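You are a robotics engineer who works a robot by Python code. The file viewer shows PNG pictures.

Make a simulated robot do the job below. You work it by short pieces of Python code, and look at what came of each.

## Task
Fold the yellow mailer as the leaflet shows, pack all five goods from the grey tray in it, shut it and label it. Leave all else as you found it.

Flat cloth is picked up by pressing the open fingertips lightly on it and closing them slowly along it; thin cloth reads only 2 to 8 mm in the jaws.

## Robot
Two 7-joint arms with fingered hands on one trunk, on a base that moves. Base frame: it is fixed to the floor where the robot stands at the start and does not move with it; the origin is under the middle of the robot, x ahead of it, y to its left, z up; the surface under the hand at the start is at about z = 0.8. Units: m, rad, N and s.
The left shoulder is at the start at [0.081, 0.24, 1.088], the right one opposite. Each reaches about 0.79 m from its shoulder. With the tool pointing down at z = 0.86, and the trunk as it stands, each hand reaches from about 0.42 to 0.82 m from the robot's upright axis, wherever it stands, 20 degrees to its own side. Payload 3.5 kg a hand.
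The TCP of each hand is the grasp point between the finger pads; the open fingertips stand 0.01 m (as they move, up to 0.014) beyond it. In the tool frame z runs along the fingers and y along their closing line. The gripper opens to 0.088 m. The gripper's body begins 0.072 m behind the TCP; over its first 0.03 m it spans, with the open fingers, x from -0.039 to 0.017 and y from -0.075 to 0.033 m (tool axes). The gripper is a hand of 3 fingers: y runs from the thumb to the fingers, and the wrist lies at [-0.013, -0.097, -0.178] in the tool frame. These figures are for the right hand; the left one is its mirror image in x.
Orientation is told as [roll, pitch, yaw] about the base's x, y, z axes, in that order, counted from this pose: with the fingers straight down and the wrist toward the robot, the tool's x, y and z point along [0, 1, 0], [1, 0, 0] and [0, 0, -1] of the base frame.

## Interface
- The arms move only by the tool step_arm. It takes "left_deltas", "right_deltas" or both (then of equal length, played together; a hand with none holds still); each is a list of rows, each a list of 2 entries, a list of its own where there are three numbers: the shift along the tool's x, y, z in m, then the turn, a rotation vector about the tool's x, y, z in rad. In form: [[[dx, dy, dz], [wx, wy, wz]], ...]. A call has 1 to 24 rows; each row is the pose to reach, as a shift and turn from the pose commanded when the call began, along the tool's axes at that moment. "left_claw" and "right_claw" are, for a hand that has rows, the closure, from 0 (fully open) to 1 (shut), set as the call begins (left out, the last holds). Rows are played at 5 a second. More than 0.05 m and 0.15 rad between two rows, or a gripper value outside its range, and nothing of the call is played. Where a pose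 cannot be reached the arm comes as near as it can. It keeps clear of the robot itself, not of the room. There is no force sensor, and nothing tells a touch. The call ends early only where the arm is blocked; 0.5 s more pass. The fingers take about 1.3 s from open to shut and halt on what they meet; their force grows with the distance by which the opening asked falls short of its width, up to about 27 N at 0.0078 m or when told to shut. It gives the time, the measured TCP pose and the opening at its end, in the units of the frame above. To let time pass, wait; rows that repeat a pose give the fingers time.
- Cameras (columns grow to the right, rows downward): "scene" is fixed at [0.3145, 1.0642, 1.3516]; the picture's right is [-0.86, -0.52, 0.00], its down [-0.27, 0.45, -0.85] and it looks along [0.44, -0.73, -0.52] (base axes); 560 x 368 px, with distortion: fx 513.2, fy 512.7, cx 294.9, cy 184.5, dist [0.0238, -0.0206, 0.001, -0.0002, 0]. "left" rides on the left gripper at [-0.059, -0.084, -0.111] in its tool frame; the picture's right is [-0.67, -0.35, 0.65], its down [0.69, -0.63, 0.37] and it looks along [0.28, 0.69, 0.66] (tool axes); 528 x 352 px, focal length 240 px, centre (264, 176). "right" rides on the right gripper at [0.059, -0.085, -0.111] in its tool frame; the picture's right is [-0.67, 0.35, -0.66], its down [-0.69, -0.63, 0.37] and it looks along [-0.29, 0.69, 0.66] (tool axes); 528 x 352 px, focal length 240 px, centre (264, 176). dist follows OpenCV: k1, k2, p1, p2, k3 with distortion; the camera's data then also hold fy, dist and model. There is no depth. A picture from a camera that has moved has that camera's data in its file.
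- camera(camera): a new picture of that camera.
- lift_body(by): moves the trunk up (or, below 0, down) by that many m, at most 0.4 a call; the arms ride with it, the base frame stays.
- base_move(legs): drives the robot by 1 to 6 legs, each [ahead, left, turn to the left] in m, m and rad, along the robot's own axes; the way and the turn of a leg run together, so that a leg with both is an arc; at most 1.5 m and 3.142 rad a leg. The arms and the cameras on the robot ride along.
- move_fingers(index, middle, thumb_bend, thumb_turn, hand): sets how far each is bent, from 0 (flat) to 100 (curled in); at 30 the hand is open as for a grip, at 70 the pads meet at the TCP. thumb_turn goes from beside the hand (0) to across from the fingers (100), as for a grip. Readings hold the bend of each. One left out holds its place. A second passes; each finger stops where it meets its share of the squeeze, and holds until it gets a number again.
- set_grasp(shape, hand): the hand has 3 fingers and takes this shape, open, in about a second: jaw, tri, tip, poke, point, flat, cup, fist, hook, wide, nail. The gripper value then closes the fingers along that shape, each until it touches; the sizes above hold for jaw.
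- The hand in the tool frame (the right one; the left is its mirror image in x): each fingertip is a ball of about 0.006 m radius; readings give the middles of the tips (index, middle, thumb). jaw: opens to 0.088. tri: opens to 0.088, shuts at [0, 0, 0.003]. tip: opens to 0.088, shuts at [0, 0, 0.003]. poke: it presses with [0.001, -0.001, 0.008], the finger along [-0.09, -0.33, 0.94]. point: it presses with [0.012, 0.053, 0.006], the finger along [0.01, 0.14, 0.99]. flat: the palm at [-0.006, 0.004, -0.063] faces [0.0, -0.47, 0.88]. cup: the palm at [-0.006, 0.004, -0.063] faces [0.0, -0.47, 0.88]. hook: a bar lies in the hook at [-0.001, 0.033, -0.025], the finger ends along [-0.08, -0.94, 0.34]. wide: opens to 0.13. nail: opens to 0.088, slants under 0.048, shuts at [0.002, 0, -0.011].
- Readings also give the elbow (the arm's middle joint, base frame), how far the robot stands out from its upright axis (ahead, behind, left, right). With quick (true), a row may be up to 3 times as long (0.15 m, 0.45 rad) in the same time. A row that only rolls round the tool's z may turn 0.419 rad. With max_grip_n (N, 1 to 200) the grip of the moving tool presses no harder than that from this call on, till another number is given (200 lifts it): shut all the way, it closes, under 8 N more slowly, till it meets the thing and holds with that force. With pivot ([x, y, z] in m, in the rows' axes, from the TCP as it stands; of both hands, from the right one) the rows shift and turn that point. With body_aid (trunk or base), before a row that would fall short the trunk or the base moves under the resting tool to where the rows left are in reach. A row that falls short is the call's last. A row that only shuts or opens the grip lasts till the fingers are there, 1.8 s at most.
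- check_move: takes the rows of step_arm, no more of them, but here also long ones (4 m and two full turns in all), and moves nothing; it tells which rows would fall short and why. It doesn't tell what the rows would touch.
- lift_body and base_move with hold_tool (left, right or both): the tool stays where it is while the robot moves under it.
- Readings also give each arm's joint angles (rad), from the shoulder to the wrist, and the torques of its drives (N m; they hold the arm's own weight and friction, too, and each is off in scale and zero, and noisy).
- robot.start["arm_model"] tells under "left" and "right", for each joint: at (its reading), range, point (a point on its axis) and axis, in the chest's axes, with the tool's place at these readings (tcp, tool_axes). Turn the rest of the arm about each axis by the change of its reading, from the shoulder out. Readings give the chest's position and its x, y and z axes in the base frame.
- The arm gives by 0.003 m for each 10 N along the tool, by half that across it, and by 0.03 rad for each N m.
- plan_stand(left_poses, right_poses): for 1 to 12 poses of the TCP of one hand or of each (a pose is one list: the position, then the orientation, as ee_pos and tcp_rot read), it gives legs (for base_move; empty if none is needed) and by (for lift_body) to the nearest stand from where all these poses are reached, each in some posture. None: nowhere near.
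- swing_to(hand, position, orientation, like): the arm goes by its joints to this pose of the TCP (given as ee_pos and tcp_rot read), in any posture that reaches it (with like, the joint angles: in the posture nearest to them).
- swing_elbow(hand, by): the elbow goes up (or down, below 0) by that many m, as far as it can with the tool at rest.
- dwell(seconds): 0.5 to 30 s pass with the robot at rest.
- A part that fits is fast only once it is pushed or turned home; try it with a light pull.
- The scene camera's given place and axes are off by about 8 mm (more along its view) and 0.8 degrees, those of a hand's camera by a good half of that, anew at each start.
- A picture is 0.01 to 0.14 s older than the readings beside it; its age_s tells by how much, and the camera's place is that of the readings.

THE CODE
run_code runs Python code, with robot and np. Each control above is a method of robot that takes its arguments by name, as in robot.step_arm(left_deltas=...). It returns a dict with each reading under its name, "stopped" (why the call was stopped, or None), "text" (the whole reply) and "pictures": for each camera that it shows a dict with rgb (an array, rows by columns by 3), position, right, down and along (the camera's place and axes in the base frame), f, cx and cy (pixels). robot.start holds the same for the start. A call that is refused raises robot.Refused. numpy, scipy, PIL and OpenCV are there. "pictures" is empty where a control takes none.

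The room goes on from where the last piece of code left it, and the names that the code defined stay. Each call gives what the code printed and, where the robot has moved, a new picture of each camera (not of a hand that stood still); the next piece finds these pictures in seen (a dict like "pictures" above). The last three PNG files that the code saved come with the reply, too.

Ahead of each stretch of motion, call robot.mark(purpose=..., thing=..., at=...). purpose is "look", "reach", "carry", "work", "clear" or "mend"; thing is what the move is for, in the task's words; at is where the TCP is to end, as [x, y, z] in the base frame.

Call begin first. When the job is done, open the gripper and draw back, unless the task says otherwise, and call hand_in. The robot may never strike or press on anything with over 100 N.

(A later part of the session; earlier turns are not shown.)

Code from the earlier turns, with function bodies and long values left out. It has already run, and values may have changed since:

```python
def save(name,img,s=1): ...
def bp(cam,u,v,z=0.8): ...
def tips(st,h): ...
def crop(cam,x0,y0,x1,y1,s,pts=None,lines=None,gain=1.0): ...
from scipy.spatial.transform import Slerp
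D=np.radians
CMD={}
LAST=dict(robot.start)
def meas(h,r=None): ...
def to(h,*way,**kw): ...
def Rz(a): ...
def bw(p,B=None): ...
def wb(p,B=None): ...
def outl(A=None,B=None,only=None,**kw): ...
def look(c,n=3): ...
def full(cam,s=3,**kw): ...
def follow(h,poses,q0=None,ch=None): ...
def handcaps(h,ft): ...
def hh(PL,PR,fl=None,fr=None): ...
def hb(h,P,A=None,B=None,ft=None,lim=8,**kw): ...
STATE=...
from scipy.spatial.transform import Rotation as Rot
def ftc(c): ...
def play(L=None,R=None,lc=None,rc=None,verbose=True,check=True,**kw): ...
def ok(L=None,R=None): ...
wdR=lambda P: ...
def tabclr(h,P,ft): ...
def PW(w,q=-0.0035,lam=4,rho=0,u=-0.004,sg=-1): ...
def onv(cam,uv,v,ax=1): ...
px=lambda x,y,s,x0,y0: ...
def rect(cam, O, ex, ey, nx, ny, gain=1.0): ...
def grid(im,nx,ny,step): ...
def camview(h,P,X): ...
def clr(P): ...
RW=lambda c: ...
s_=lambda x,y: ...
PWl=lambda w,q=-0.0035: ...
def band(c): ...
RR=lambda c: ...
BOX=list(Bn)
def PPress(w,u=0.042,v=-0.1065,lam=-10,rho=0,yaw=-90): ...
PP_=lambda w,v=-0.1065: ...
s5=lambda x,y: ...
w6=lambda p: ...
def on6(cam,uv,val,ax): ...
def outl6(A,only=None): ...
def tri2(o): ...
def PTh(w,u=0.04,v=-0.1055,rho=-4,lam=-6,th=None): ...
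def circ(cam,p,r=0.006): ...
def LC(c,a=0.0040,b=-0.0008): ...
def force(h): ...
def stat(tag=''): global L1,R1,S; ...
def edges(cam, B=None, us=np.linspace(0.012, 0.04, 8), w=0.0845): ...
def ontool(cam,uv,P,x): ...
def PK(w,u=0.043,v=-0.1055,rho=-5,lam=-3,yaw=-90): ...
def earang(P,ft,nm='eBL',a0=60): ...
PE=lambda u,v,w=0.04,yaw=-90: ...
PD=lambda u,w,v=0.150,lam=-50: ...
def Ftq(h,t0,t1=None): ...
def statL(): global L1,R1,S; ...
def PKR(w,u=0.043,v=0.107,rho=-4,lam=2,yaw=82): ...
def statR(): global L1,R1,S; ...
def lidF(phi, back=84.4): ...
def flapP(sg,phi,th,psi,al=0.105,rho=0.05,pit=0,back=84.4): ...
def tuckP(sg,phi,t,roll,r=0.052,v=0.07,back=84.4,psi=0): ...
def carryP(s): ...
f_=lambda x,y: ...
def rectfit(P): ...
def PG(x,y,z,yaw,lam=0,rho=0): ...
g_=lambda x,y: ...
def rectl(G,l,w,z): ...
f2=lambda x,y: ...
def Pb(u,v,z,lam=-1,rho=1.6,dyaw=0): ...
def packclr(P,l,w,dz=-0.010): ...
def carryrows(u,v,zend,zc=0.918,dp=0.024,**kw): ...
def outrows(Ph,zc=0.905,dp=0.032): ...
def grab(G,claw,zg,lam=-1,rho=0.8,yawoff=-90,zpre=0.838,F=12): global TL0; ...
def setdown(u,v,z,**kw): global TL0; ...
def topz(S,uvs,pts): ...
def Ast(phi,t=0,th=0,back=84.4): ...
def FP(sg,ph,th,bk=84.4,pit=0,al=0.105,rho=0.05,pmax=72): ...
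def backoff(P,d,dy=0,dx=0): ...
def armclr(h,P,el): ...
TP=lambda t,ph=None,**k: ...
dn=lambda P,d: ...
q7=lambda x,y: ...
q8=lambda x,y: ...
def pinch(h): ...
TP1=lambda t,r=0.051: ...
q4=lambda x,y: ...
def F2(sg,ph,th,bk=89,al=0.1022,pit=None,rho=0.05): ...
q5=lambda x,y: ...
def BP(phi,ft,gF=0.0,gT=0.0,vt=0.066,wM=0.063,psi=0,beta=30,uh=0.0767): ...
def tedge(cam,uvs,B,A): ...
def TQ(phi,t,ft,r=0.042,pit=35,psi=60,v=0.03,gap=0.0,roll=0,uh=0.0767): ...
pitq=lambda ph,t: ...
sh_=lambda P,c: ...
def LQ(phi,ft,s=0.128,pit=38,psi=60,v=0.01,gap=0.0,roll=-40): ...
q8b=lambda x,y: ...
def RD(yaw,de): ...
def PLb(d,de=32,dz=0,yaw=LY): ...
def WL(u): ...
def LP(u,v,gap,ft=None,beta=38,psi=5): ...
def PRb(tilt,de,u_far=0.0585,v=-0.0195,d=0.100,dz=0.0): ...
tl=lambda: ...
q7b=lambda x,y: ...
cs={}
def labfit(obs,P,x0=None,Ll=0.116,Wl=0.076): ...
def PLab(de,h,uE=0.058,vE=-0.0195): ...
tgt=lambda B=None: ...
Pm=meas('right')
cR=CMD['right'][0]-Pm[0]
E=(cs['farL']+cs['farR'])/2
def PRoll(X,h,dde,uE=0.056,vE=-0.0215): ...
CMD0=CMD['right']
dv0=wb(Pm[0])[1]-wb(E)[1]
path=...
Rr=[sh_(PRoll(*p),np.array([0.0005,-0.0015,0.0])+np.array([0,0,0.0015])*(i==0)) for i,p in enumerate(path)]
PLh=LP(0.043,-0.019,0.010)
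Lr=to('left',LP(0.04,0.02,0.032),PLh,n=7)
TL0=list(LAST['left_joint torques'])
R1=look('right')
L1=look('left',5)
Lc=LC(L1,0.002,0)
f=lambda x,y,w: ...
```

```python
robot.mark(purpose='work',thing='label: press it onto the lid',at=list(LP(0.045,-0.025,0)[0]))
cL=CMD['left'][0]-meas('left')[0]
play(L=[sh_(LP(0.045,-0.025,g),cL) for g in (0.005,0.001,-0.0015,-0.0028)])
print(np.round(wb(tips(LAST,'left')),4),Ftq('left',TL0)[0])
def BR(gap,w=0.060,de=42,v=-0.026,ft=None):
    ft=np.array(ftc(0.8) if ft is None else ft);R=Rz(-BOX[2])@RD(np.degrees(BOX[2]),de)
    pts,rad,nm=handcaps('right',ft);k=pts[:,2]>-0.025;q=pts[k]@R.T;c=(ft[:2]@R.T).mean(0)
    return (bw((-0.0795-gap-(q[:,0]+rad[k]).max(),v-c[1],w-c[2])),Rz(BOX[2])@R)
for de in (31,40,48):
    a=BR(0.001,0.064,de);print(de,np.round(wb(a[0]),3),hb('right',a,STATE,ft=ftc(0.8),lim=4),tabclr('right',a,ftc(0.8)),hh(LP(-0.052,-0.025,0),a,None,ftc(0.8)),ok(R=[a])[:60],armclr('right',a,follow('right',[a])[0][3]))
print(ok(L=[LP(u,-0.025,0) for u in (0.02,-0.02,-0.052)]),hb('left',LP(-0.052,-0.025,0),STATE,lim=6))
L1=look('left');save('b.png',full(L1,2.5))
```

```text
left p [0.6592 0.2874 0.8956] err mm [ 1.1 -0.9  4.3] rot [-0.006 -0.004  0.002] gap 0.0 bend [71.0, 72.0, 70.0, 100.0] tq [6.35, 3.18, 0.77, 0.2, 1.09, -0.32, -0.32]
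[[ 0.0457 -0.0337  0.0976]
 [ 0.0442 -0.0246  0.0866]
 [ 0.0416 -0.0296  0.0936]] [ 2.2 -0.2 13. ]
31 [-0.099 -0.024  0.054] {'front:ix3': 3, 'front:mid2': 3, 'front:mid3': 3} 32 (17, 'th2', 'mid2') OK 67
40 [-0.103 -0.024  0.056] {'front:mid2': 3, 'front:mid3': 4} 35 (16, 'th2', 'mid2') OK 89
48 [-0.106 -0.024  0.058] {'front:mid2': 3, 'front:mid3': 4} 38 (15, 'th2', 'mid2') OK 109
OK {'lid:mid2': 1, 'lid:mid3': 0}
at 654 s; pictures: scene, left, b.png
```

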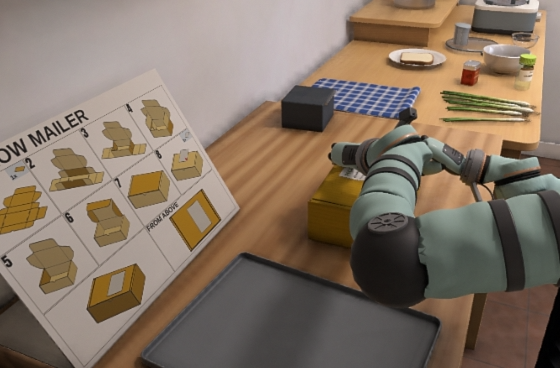

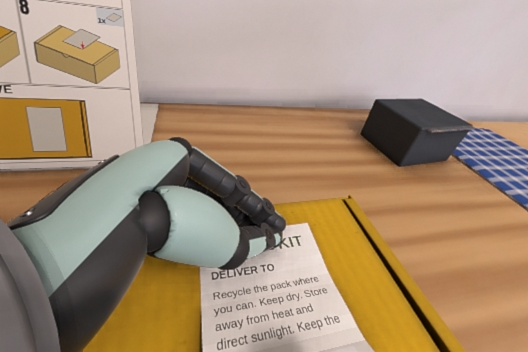

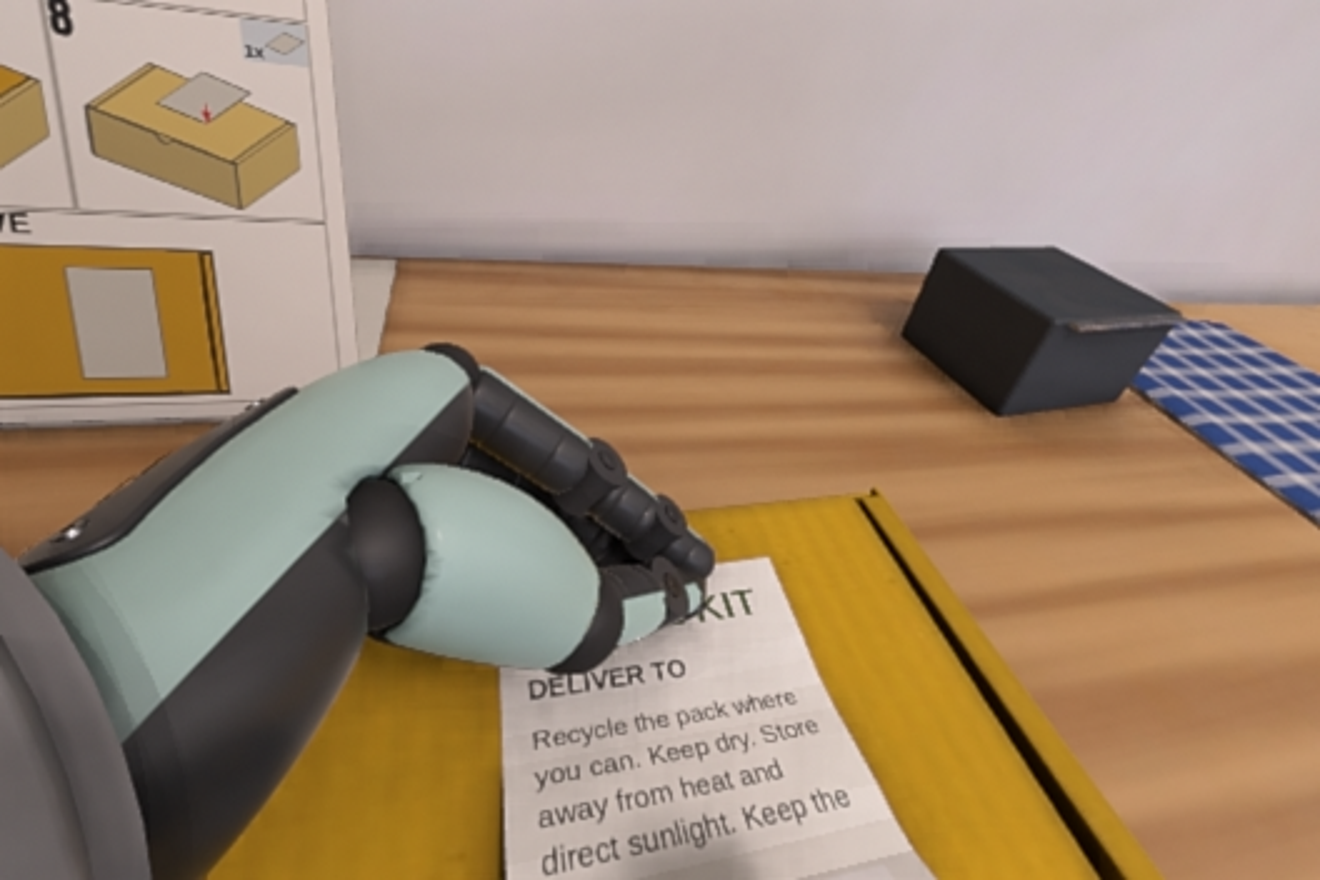

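```python
robot.mark(purpose='clear',thing='label',at=list(BR(0.008,0.06,40)[0]))
P=CMD['right'];uax=Rz(BOX[2])[:,0]
Rr=[P,P,P]+[(P[0]-uax*d+[0,0,z],P[1]) for d,z in ((0.006,0.0005),(0.018,0.001),(0.034,0.001),(0.052,0.0))]
print([hb('right',a,STATE,ft=ftc(0.8),lim=6) for a in Rr[2:]])
play(R=Rr,rc=0.8)
print(np.round(wb(tips(LAST,'right')),4),Ftq('left',TL0)[0])
R1=look('right');L1=look('left');S0=look('scene')
save('a.png',full(R1,2.5,gain=1.4));save('b.png',full(L1,2.5));save('c.png',crop(S0,290,100,500,260,5))
```

```text
[{'lid:th2': 3, 'lid:th3': 3}, {'lid:th2': 4, 'lid:th3': 4, 'tuck:th2': 5}, {'front:th2': 3, 'front:th3': 5, 'lid:th2': 5, 'lid:th3': 4, 'tuck:th2': 5, 'tuck:th3': 5}, {'front:th3': 3, 'lid:th3': 5, 'tuck:th3': 5}, {}]
  right p [0.5248 0.2735 0.9012] err mm [-1.  -0.1 -0.9] rot [-0.    -0.002  0.003] gap 0.0183 bend [62.0, 62.0, 62.0, 100.0] tq [1.35, -1.39, 0.08, 6.89, -0.04, 0.27, -0.08]
[[-0.0821 -0.0145  0.111 ]
 [-0.0808 -0.0288  0.1126]
 [-0.0973 -0.0202  0.087 ]] [ 2.9 -1.5 10.9]
at 658 s; pictures: scene, right, a.png, b.png, c.png
```

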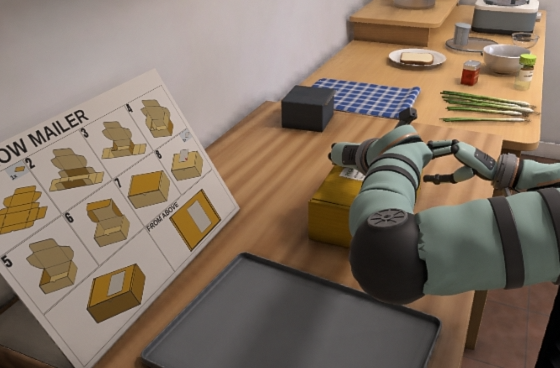

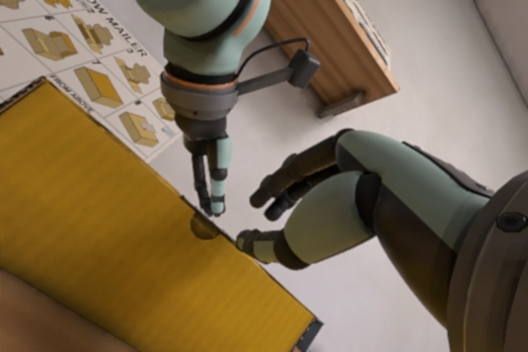

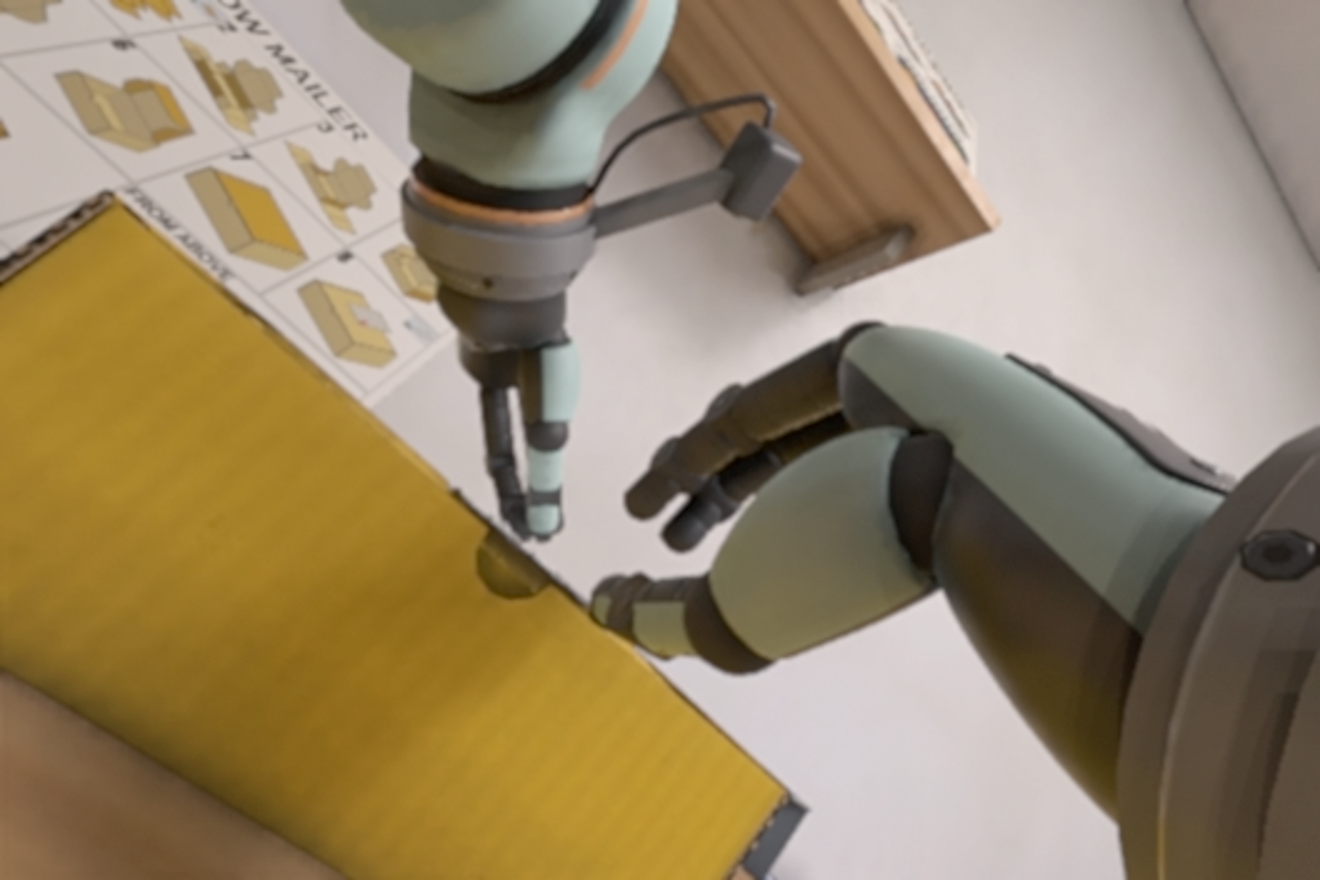

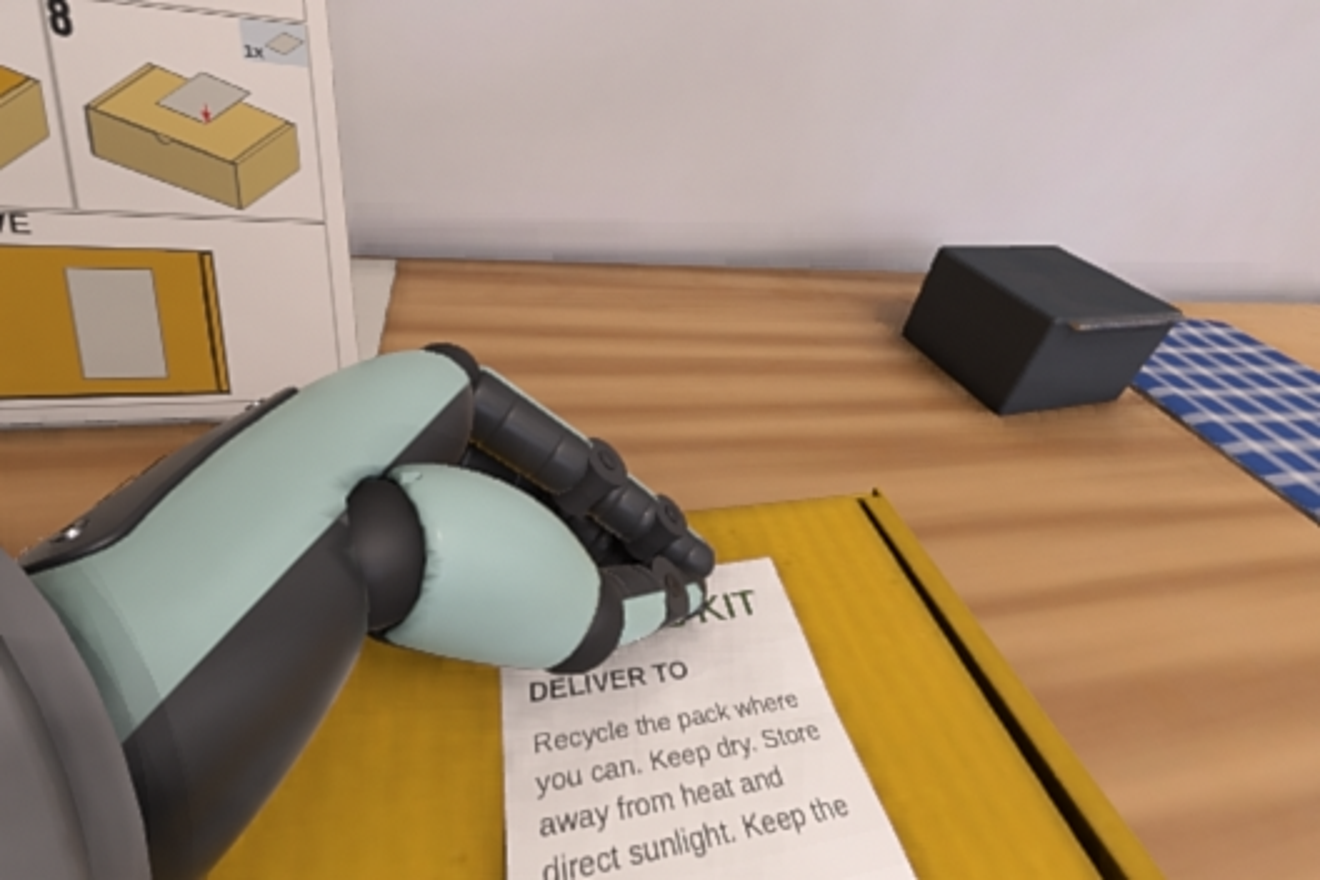

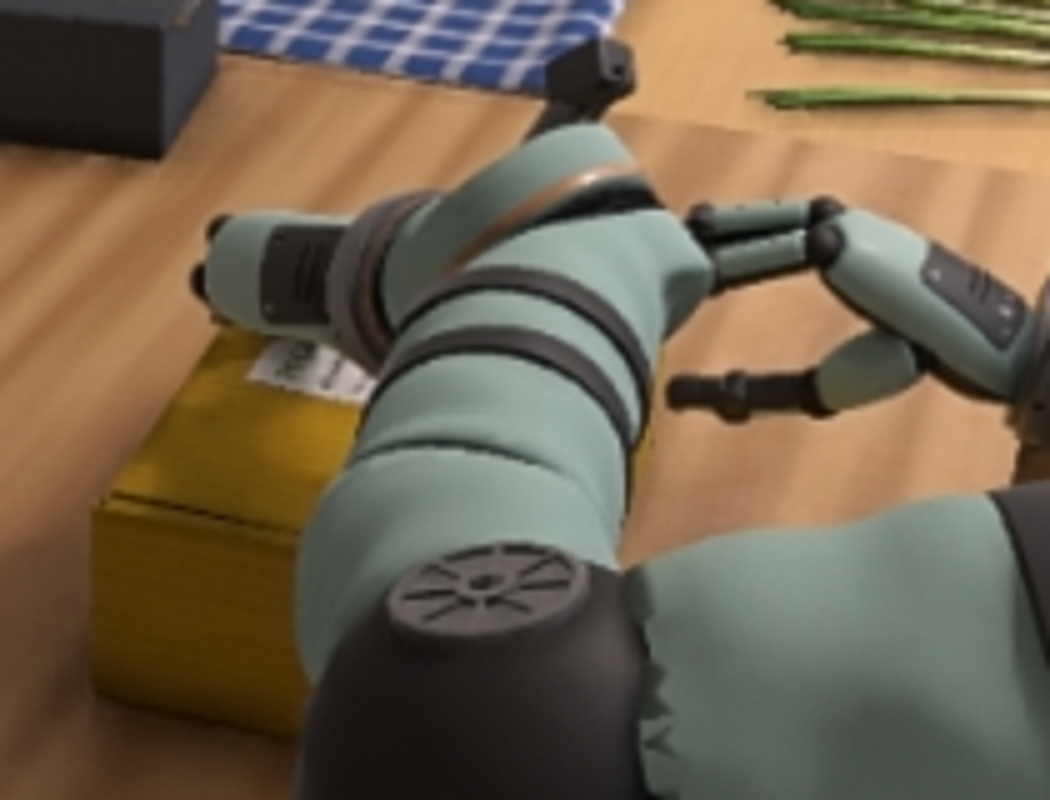

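```python
frb=np.array(LAST['right_fingertips']);Pb_=BR(0.002,0.060,37,ft=frb);P=CMD['right'];sl=Slerp([0,1],Rot.from_matrix([P[1],Pb_[1]]))
Rr=to('right',(bw((-0.108,-0.022,0.085)),sl(0.5).as_matrix()),(Pb_[0]-uax*0.005+[0,0,0.006],sl(0.9).as_matrix()),Pb_,dp=0.018)
print([hb('right',a,STATE,lim=6) for a in Rr],[tabclr('right',a,frb) for a in Rr],ok(R=Rr))
robot.mark(purpose='work',thing='label: smooth it down, box braced',at=list(LP(-0.052,-0.025,0)[0]))
play(R=Rr);TR0=list(LAST['right_joint torques'])
play(L=[sh_(LP(u,-0.025,-0.0022),cL) for u in np.linspace(0.045,-0.004,8)[1:]])
print(np.round(wb(tips(LAST,'left')),4),Ftq('left',TL0)[0],Ftq('right',TR0)[0])
R1=look('right');L1=look('left')
save('a.png',full(R1,2.5,gain=1.4));save('b.png',full(LC(L1,0.002,0),2.5,lines=outl(STATE,only=['lid'])))
```

```text
[{}, {}, {}, {'front:mid2': 4, 'front:mid3': 5}] [69, 56, 39, 28] OK
  right p [0.5141 0.2684 0.8507] err mm [-0.3  1.   0.2] rot [-0.001  0.001  0.005] gap 0.0182 bend [62.0, 62.0, 62.0, 100.0] tq [0.72, -1.88, -0.3, 7.78, -0.04, 0.15, -0.11]
  left p [0.6116 0.2817 0.8957] err mm [1.9 1.4 4.7] rot [-0.001 -0.004  0.002] gap 0.0 bend [71.0, 72.0, 70.0, 100.0] tq [6.98, 2.3, 2.08, 1.25, 0.92, 0.24, -0.17]
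[[-0.0022 -0.0316  0.0977]
 [-0.0035 -0.022   0.0879]
 [-0.0063 -0.0274  0.0937]] [ 4.4  0.4 10.1] [-0.7 -0.1  0.4]
at 661 s; pictures: scene, right, left, a.png, b.png
```

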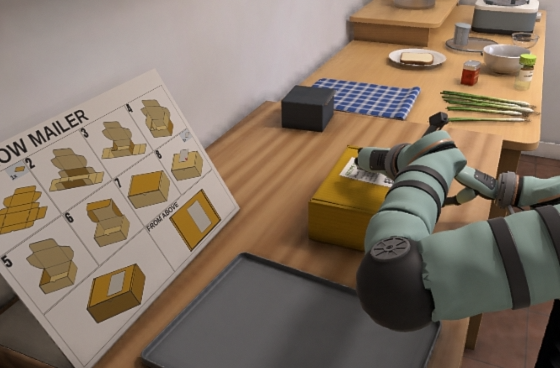

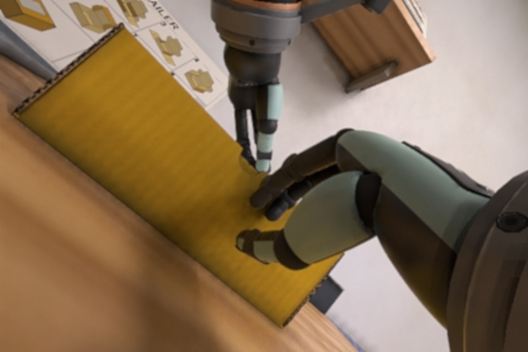

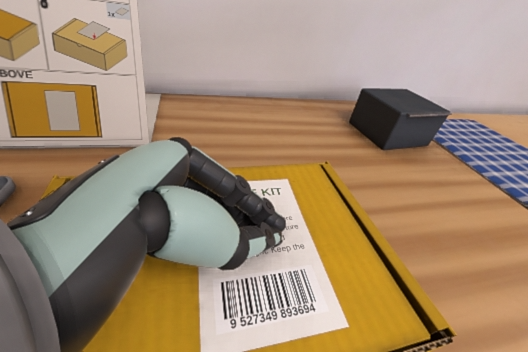

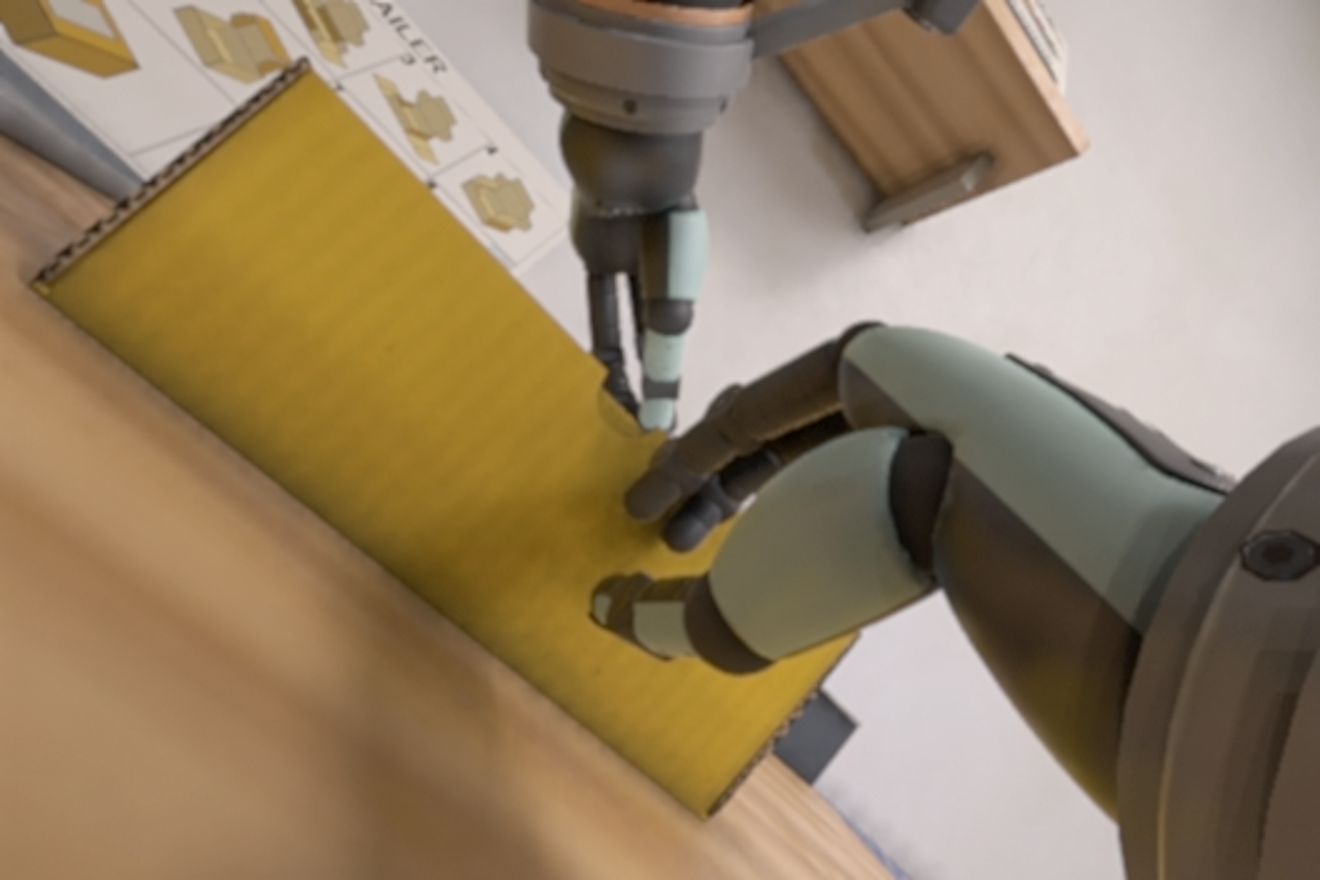

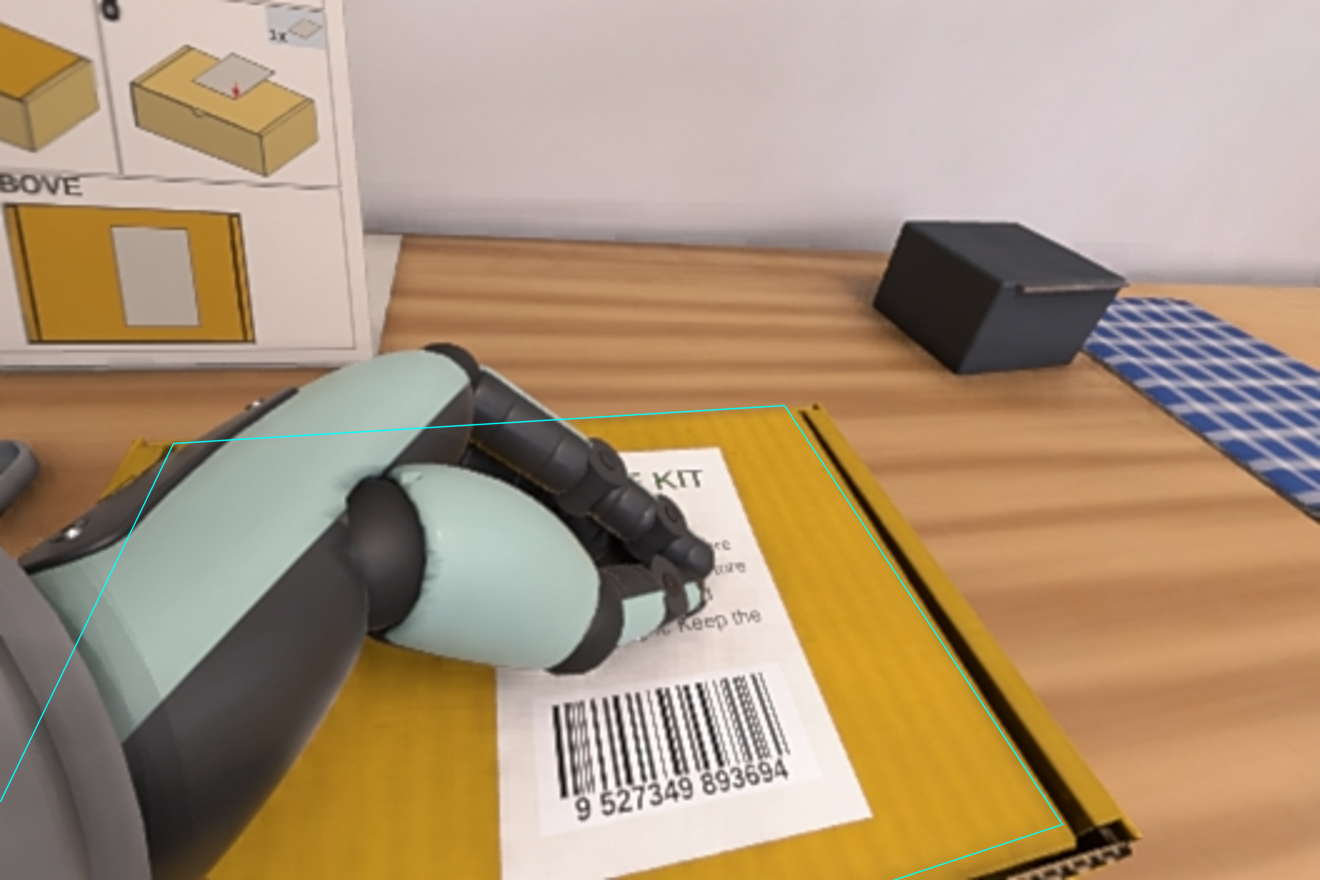

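```python
play(L=[sh_(LP(u,-0.025,-0.002),cL) for u in np.linspace(-0.004,-0.054,8)[1:]])
print(np.round(wb(tips(LAST,'left')),4),Ftq('left',TL0)[0],Ftq('right',TR0)[0],hh(meas('left'),meas('right')))
R1=look('right');L1=look('left');S0=look('scene')
save('a.png',crop(S0,290,120,450,260,7));save('b.png',full(L1,2.5))
```

```text
left p [0.5618 0.2721 0.8917] err mm [1.4 0.  1.4] rot [-0.002 -0.004  0.002] gap 0.0 bend [71.0, 72.0, 70.0, 100.0] tq [6.14, 2.27, 1.61, 1.21, 1.12, 0.16, -0.16]
[[-0.0529 -0.0329  0.0937]
 [-0.0542 -0.0234  0.0839]
 [-0.057  -0.0287  0.0897]] [ 6.8 -1.4 10.2] [-1.  -0.1  0.8] (16, 'th2', 'mid2')
at 662 s; pictures: scene, left, a.png, b.png
```

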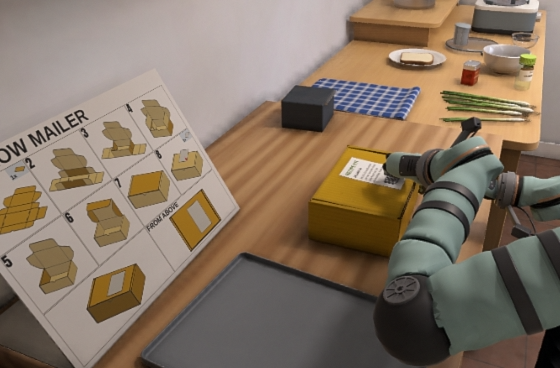

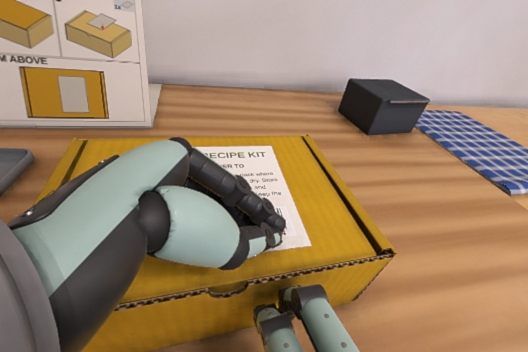

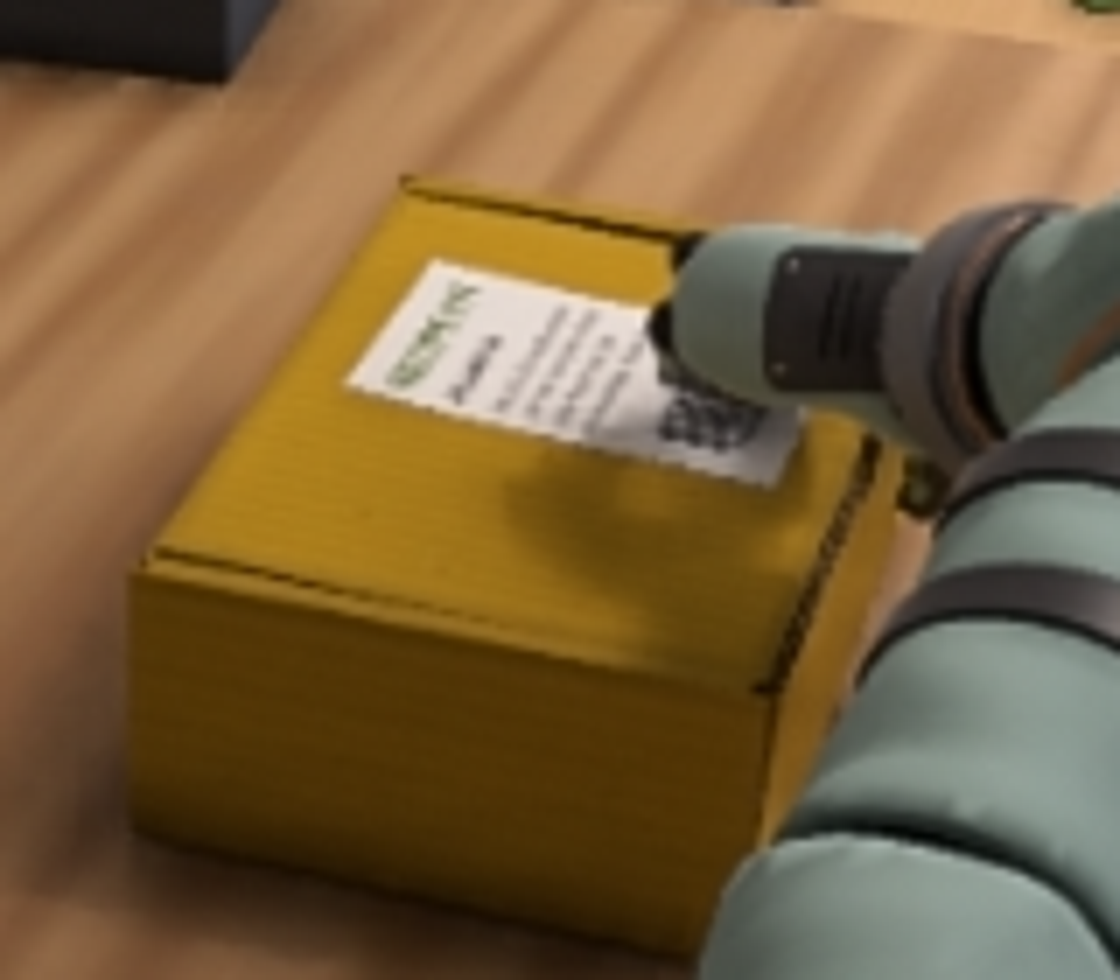

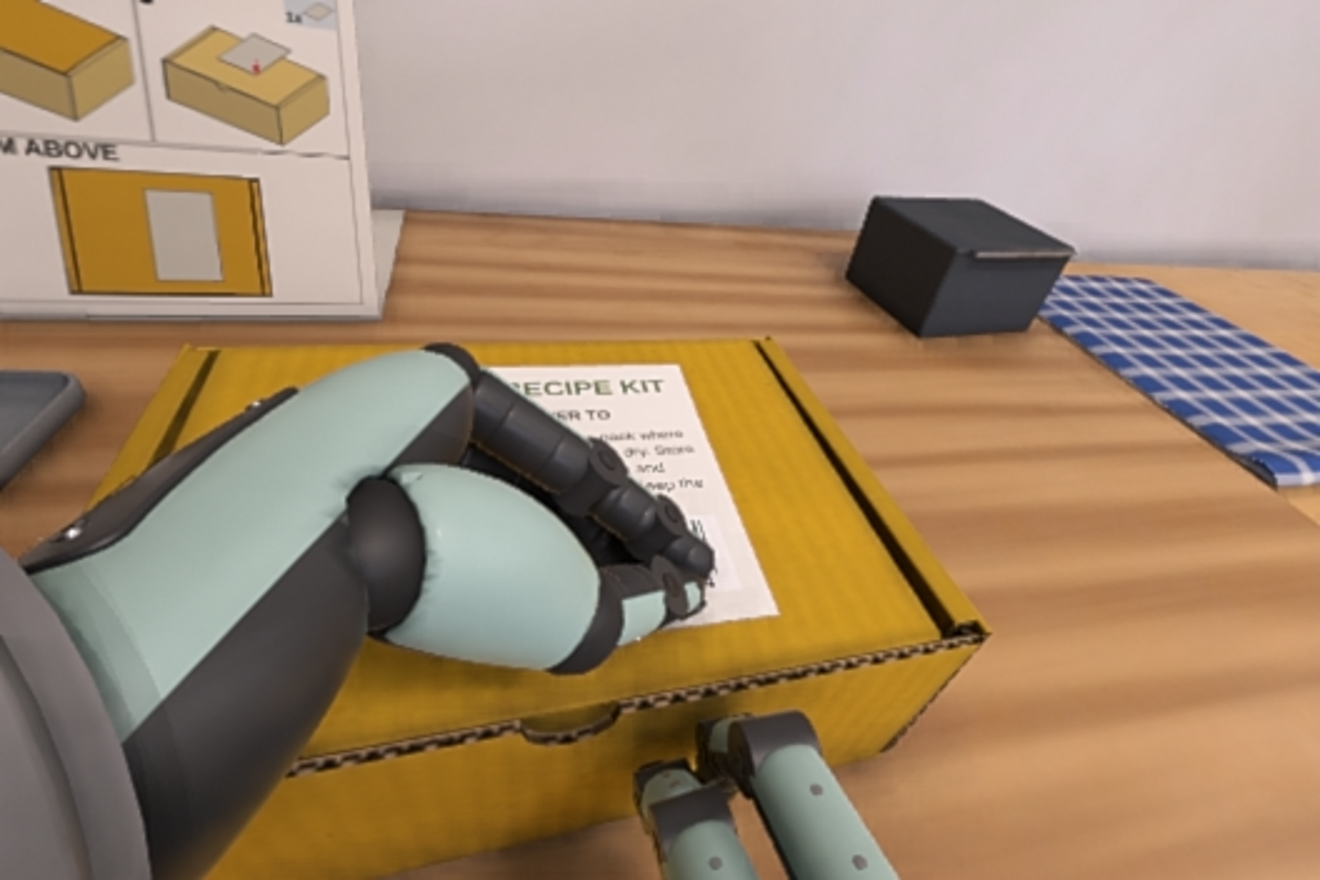

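```python
way=[(-0.054,-0.025),(-0.052,-0.046),(-0.044,-0.056),(0.038,-0.056),(0.047,-0.047),(0.047,-0.008),(0.038,0.001),(-0.052,0.001)]
pts=[]
for a,b in zip(way[:-1],way[1:]):
    n=max(1,int(round(np.hypot(b[0]-a[0],b[1]-a[1])/0.016)));pts+=[np.array(a)+(np.array(b)-a)*(i+1)/n for i in range(n)]
gp=lambda u:-0.0012+0.0008*np.clip((u+0.05)/0.05,0,1)
Lr=[sh_(LP(u,v,gp(u)),cL) for u,v in pts];print(len(Lr),min(hh(a,meas('right'))[0] for a in Lr),ok(Lr),[hb('left',a,STATE,lim=3) for a in Lr[2::6]])
robot.mark(purpose='work',thing='label: smooth its edges down',at=list(Lr[-1][0]))
k=8
play(L=Lr[:k]);print(np.round(wb(tips(LAST,'left'))[1],4),Ftq('left',TL0)[0])
L1=look('left');S0=look('scene');save('b.png',full(LC(L1,0.002,0),2.5,lines=outl(STATE,only=['lid'])))
```

```text
17 12 OK [{'lid:mid2': 2, 'lid:mid3': 1}, {'lid:mid2': 2, 'lid:mid3': 1}, {'lid:mid2': 2, 'lid:mid3': 1}]
  left p [0.6629 0.2639 0.8952] err mm [-0.8 -3.   1.5] rot [-0.004  0.001 -0.003] gap 0.0 bend [71.0, 73.0, 70.0, 100.0] tq [10.31, 4.87, 5.2, -0.06, -0.25, -0.56, -0.01]
[ 0.0412 -0.0479  0.0872] [ 0.4 -2.1  4.1]
at 664 s; pictures: scene, left, b.png
```

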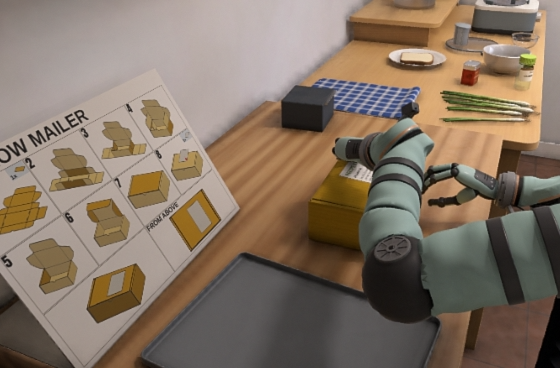

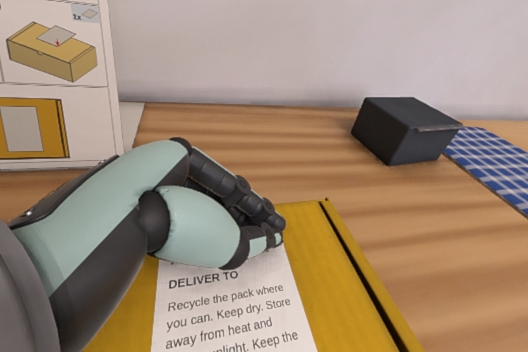

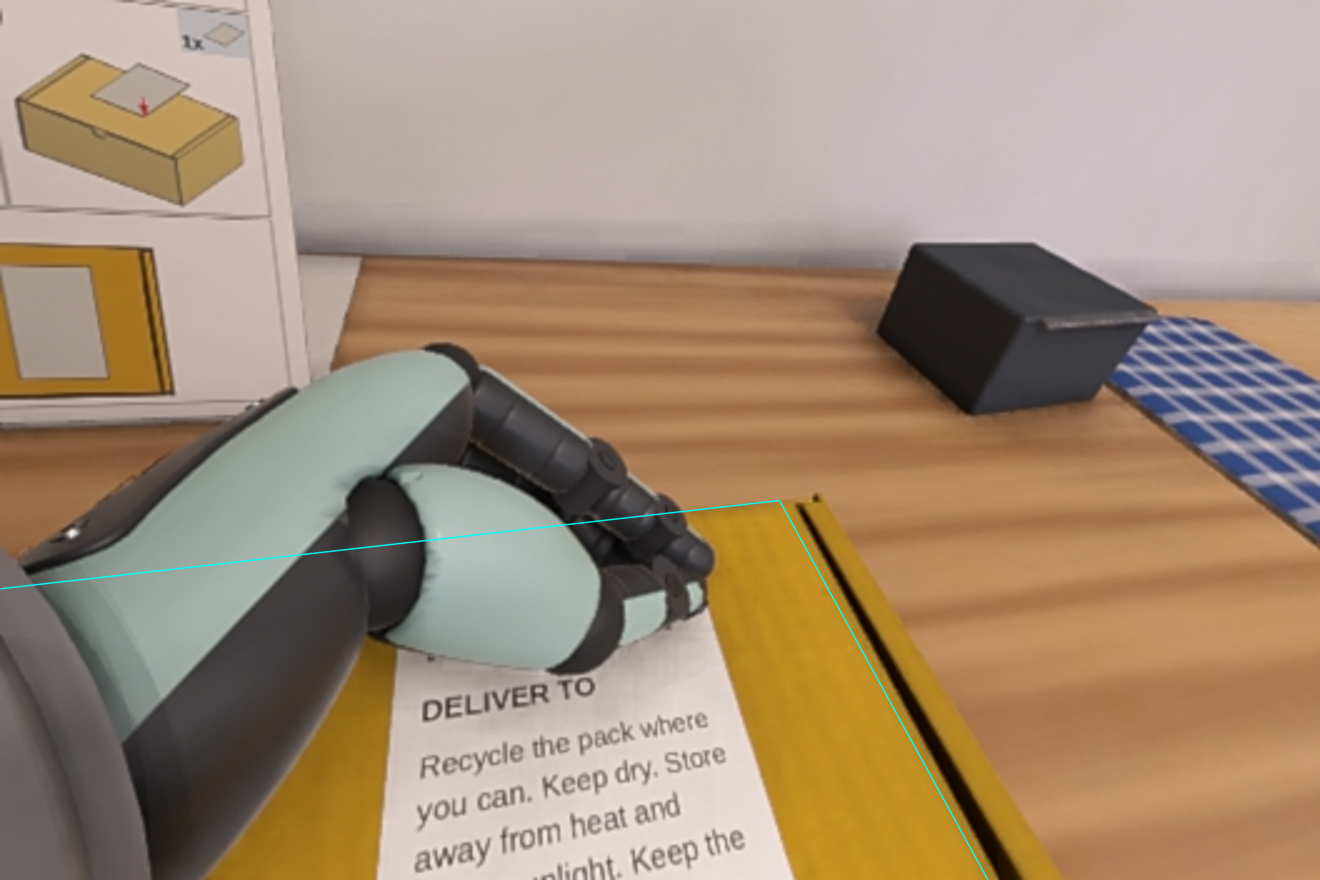

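```python
pts2=[(0.052,-0.040),(0.051,-0.024),(0.050,-0.008),(0.040,0.001),(0.024,0.001),(0.008,0.001),(-0.008,0.0),(-0.024,0.0),(-0.039,0.0),(-0.053,-0.001)]
play(L=[sh_(LP(u,v,-0.0016),cL) for u,v in pts2]);print(np.round(wb(tips(LAST,'left'))[1],4),Ftq('left',TL0)[0],Ftq('right',TR0)[0])
# way out
P=CMD['left'];Le=(np.array([0.50,0.50,1.00]),P[1]);Q=CMD['right'];Re=(np.array([0.47,0.10,0.99]),RD(15,45))
Lo=to('left',(P[0]+[0,0.003,0.025],P[1]),(P[0]+[-0.015,0.07,0.075],P[1]),Le,dp=0.036)
sl=Slerp([0,1],Rot.from_matrix([Q[1],Re[1]]))
Ro=to('right',(Q[0]-uax*0.018+[0,-0.02,0.012],Q[1]),(Q[0]+[-0.035,-0.10,0.075],sl(0.5).as_matrix()),Re,n=len(Lo))
print(len(Lo),ok(Lo,Ro),[hh(a,b)[0] for a,b in zip(Lo,Ro)],[hb('right',b,STATE,lim=8) for b in Ro],[tabclr('right',b,frb) for b in Ro])
o=follow('left',Lo);print([armclr('left',a,x[3]) for a,x in zip(Lo,o)],LAST['left_elbow'])
L1=look('left');save('b.png',full(L1,2.5))
```

```text
left p [0.5578 0.2951 0.8921] err mm [ 0.3 -0.8  1.3] rot [-0.002 -0.004  0.002] gap 0.0 bend [71.0, 72.0, 70.0, 100.0] tq [7.17, 3.38, 2.32, 1.51, 0.97, 0.21, -0.14]
[-0.056  -0.0006  0.0833] [ 7.1 -3.2  8.1] [-0.9  0.1  0.8]
9 left hand would fall short: row 7, 8, 9 (row 7: joint 4 at its end (1 is at the shoulder); short by 0.031 m and 0.0 rad; another posture of the arm reaches the last pose; | right hand would fall short: row 4, 5, 6, 7, 8, 9 (row 4: joint 4 at its end (1 is at the shoulder); short by 0.018 m and 0.017 rad; the last pose is in reach with the tr [54, 83, 122, 164, 206, 250, 293, 335, 374] [{}, {}, {}, {}, {}, {}, {}, {}, {}] [36, 47, 63, 82, 101, 119, 138, 155, 171]
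[30, 11, 3, 4, 10, 22, 40, 64, 90] [0.3883, 0.6964, 0.9592]
at 667 s; pictures: scene, left, b.png
```

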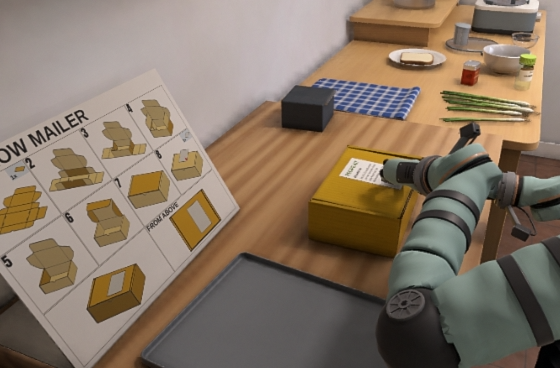

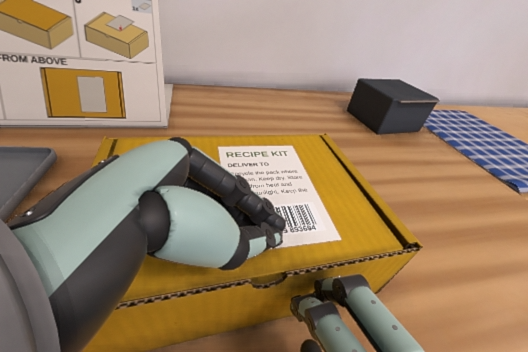

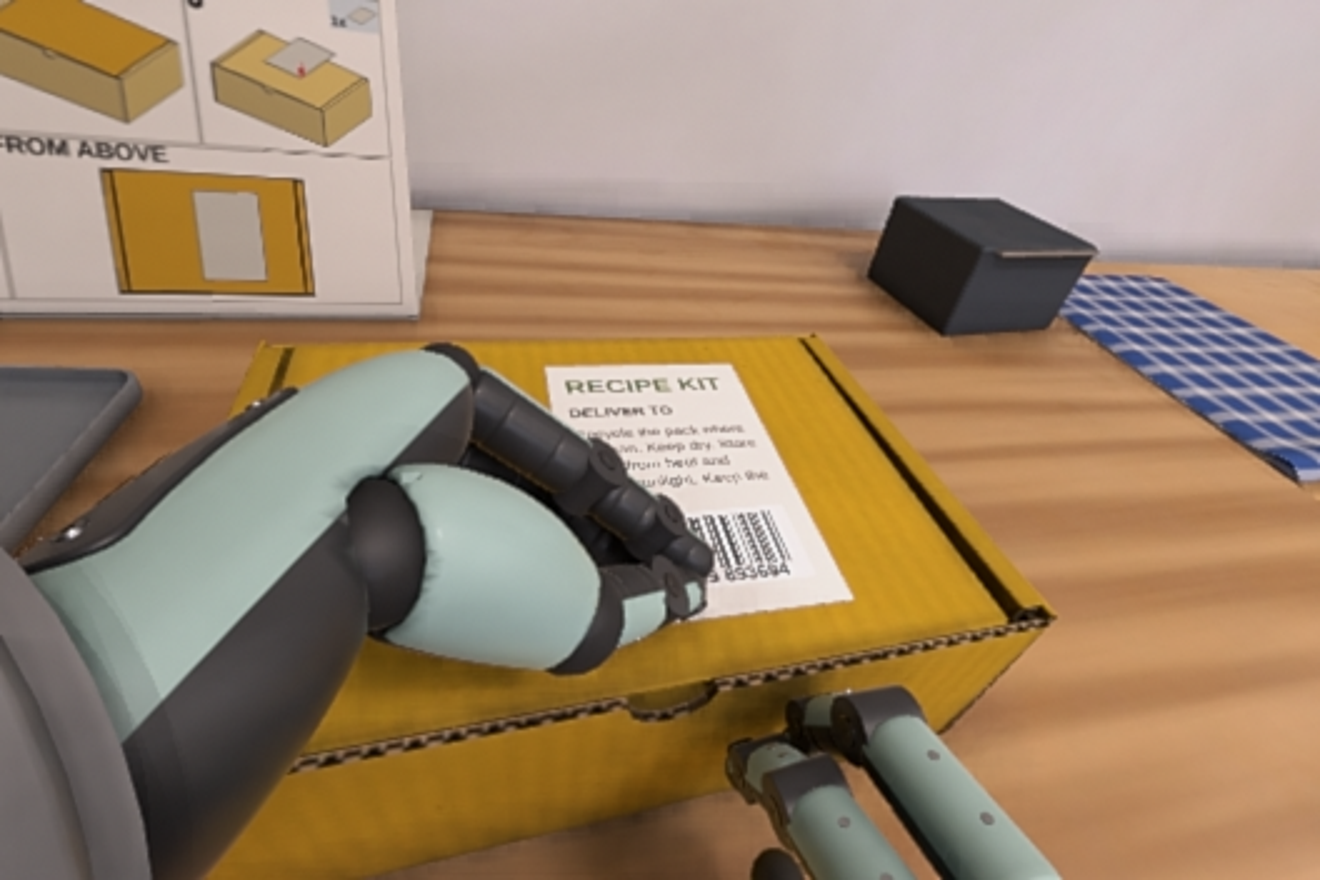

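```python
P=CMD['left'];Q=CMD['right']
Le=(np.array([0.585,0.475,1.02]),P[1]);Re=(np.array([0.60,-0.01,0.96]),RD(5,40))
Lo=to('left',(P[0]+[0,0.003,0.025],P[1]),(P[0]+[0.005,0.07,0.08],P[1]),Le,n=10)
sl=Slerp([0,1],Rot.from_matrix([Q[1],Re[1]]))
Ro=to('right',(Q[0]+Rz(BOX[2])@[-0.014,-0.025,0.008],Q[1]),(Q[0]+Rz(BOX[2])@[-0.016,-0.12,0.055],sl(0.4).as_matrix()),Re,n=10)
print(ok(Lo,Ro),[hb('right',b,STATE,ft=frb if i<5 else ftc(0.3),lim=10) for i,b in enumerate(Ro)],[tabclr('right',b,ftc(0.8 if i<5 else 0)) for i,b in enumerate(Ro)])
if ok(Lo,Ro)=='OK':
    robot.mark(purpose='clear',thing='labelled mailer',at=list(Le[0]))
    play(Lo[:5],Ro[:5],verbose=False);print(LAST['left_elbow'])
    play(Lo[5:]+[Lo[-1]],Ro[5:]+[Ro[-1]],lc=0.0,rc=0.0);print(LAST['left_elbow'])
    R1=look('right');L1=look('left');S0=look('scene')
    save('a.png',full(S0,2.5));save('b.png',full(L1,2.5));save('c.png',full(R1,2.5))
```

```text
right hand would fall short: row 5, 6, 7, 8 (row 5: joint 4 at its end (1 is at the shoulder); short by 0.03 m and 0.017 rad; another posture of the arm reaches the last  [{}, {}, {}, {}, {}, {}, {}, {}, {}, {}] [36, 48, 64, 80, 93, 80, 91, 101, 109, 115]
at 667 s; pictures: scene
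```

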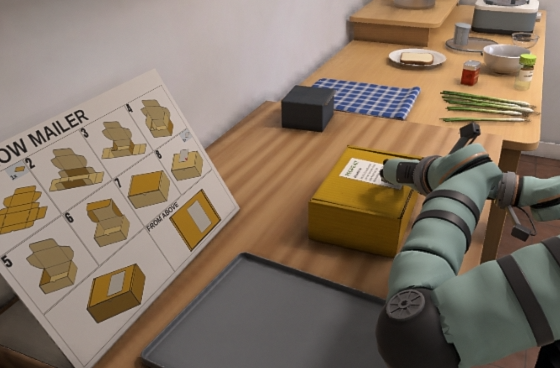

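```python
Re=(np.array([0.65,0.02,0.96]),RD(6,37));sl=Slerp([0,1],Rot.from_matrix([Q[1],Re[1]]))
Ro=to('right',(Q[0]+Rz(BOX[2])@[-0.011,-0.025,0.005],Q[1]),(np.array([0.528,0.15,0.866]),sl(0.4).as_matrix()),(np.array([0.59,0.07,0.905]),sl(0.7).as_matrix()),Re,n=11)
Lo=to('left',(P[0]+[0,0.003,0.025],P[1]),(P[0]+[0.005,0.07,0.08],P[1]),Le,n=11)
t_=ok(Lo,Ro);print(t_,[hb('right',b,STATE,ft=frb if i<7 else ftc(0.3),lim=10) for i,b in enumerate(Ro)],[tabclr('right',b,ftc(0.8 if i<7 else 0)) for i,b in enumerate(Ro)],[round(wdR(b),3) for b in Ro])
if t_=='OK':
    robot.mark(purpose='clear',thing='labelled mailer',at=list(Le[0]))
    play(Lo[:7],Ro[:7],verbose=False);print(LAST['left_elbow'])
    play(Lo[7:]+[Lo[-1]]*2,Ro[7:]+[Ro[-1]]*2,lc=0.0,rc=0.0);print(LAST['left_elbow'])
    R1=look('right');L1=look('left');S0=look('scene')
    save('a.png',full(S0,2.5));save('b.png',full(L1,2.5));save('c.png',full(R1,2.5))
```

```text
OK [{}, {}, {}, {}, {}, {}, {}, {}, {}, {}, {}] [33, 37, 39, 43, 50, 61, 75, 64, 80, 97, 113] [0.29, 0.278, 0.27, 0.266, 0.265, 0.27, 0.278, 0.288, 0.299, 0.31, 0.321]
[0.34, 0.7868, 1.0641]
  left p [0.5859 0.4748 1.0194] err mm [ 0.9 -0.2 -0.6] rot [-0.002 -0.002  0.   ] gap 0.1297 bend [13.0, 15.0, 0.0, 100.0] tq [7.87, 6.64, 6.46, -0.7, -0.3, 0.13, 0.14]
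  right p [0.6513 0.0192 0.9582] err mm [ 1.3 -0.8 -1.8] rot [0.004 0.001 0.006] gap 0.0835 bend [31.0, 30.0, 31.0, 100.0] tq [2.94, 5.43, 3.81, 4.65, -0.14, 0.12, -0.08]
[0.2787, 0.822, 1.125]
at 670 s; pictures: scene, right, left, a.png, b.png, c.png
```

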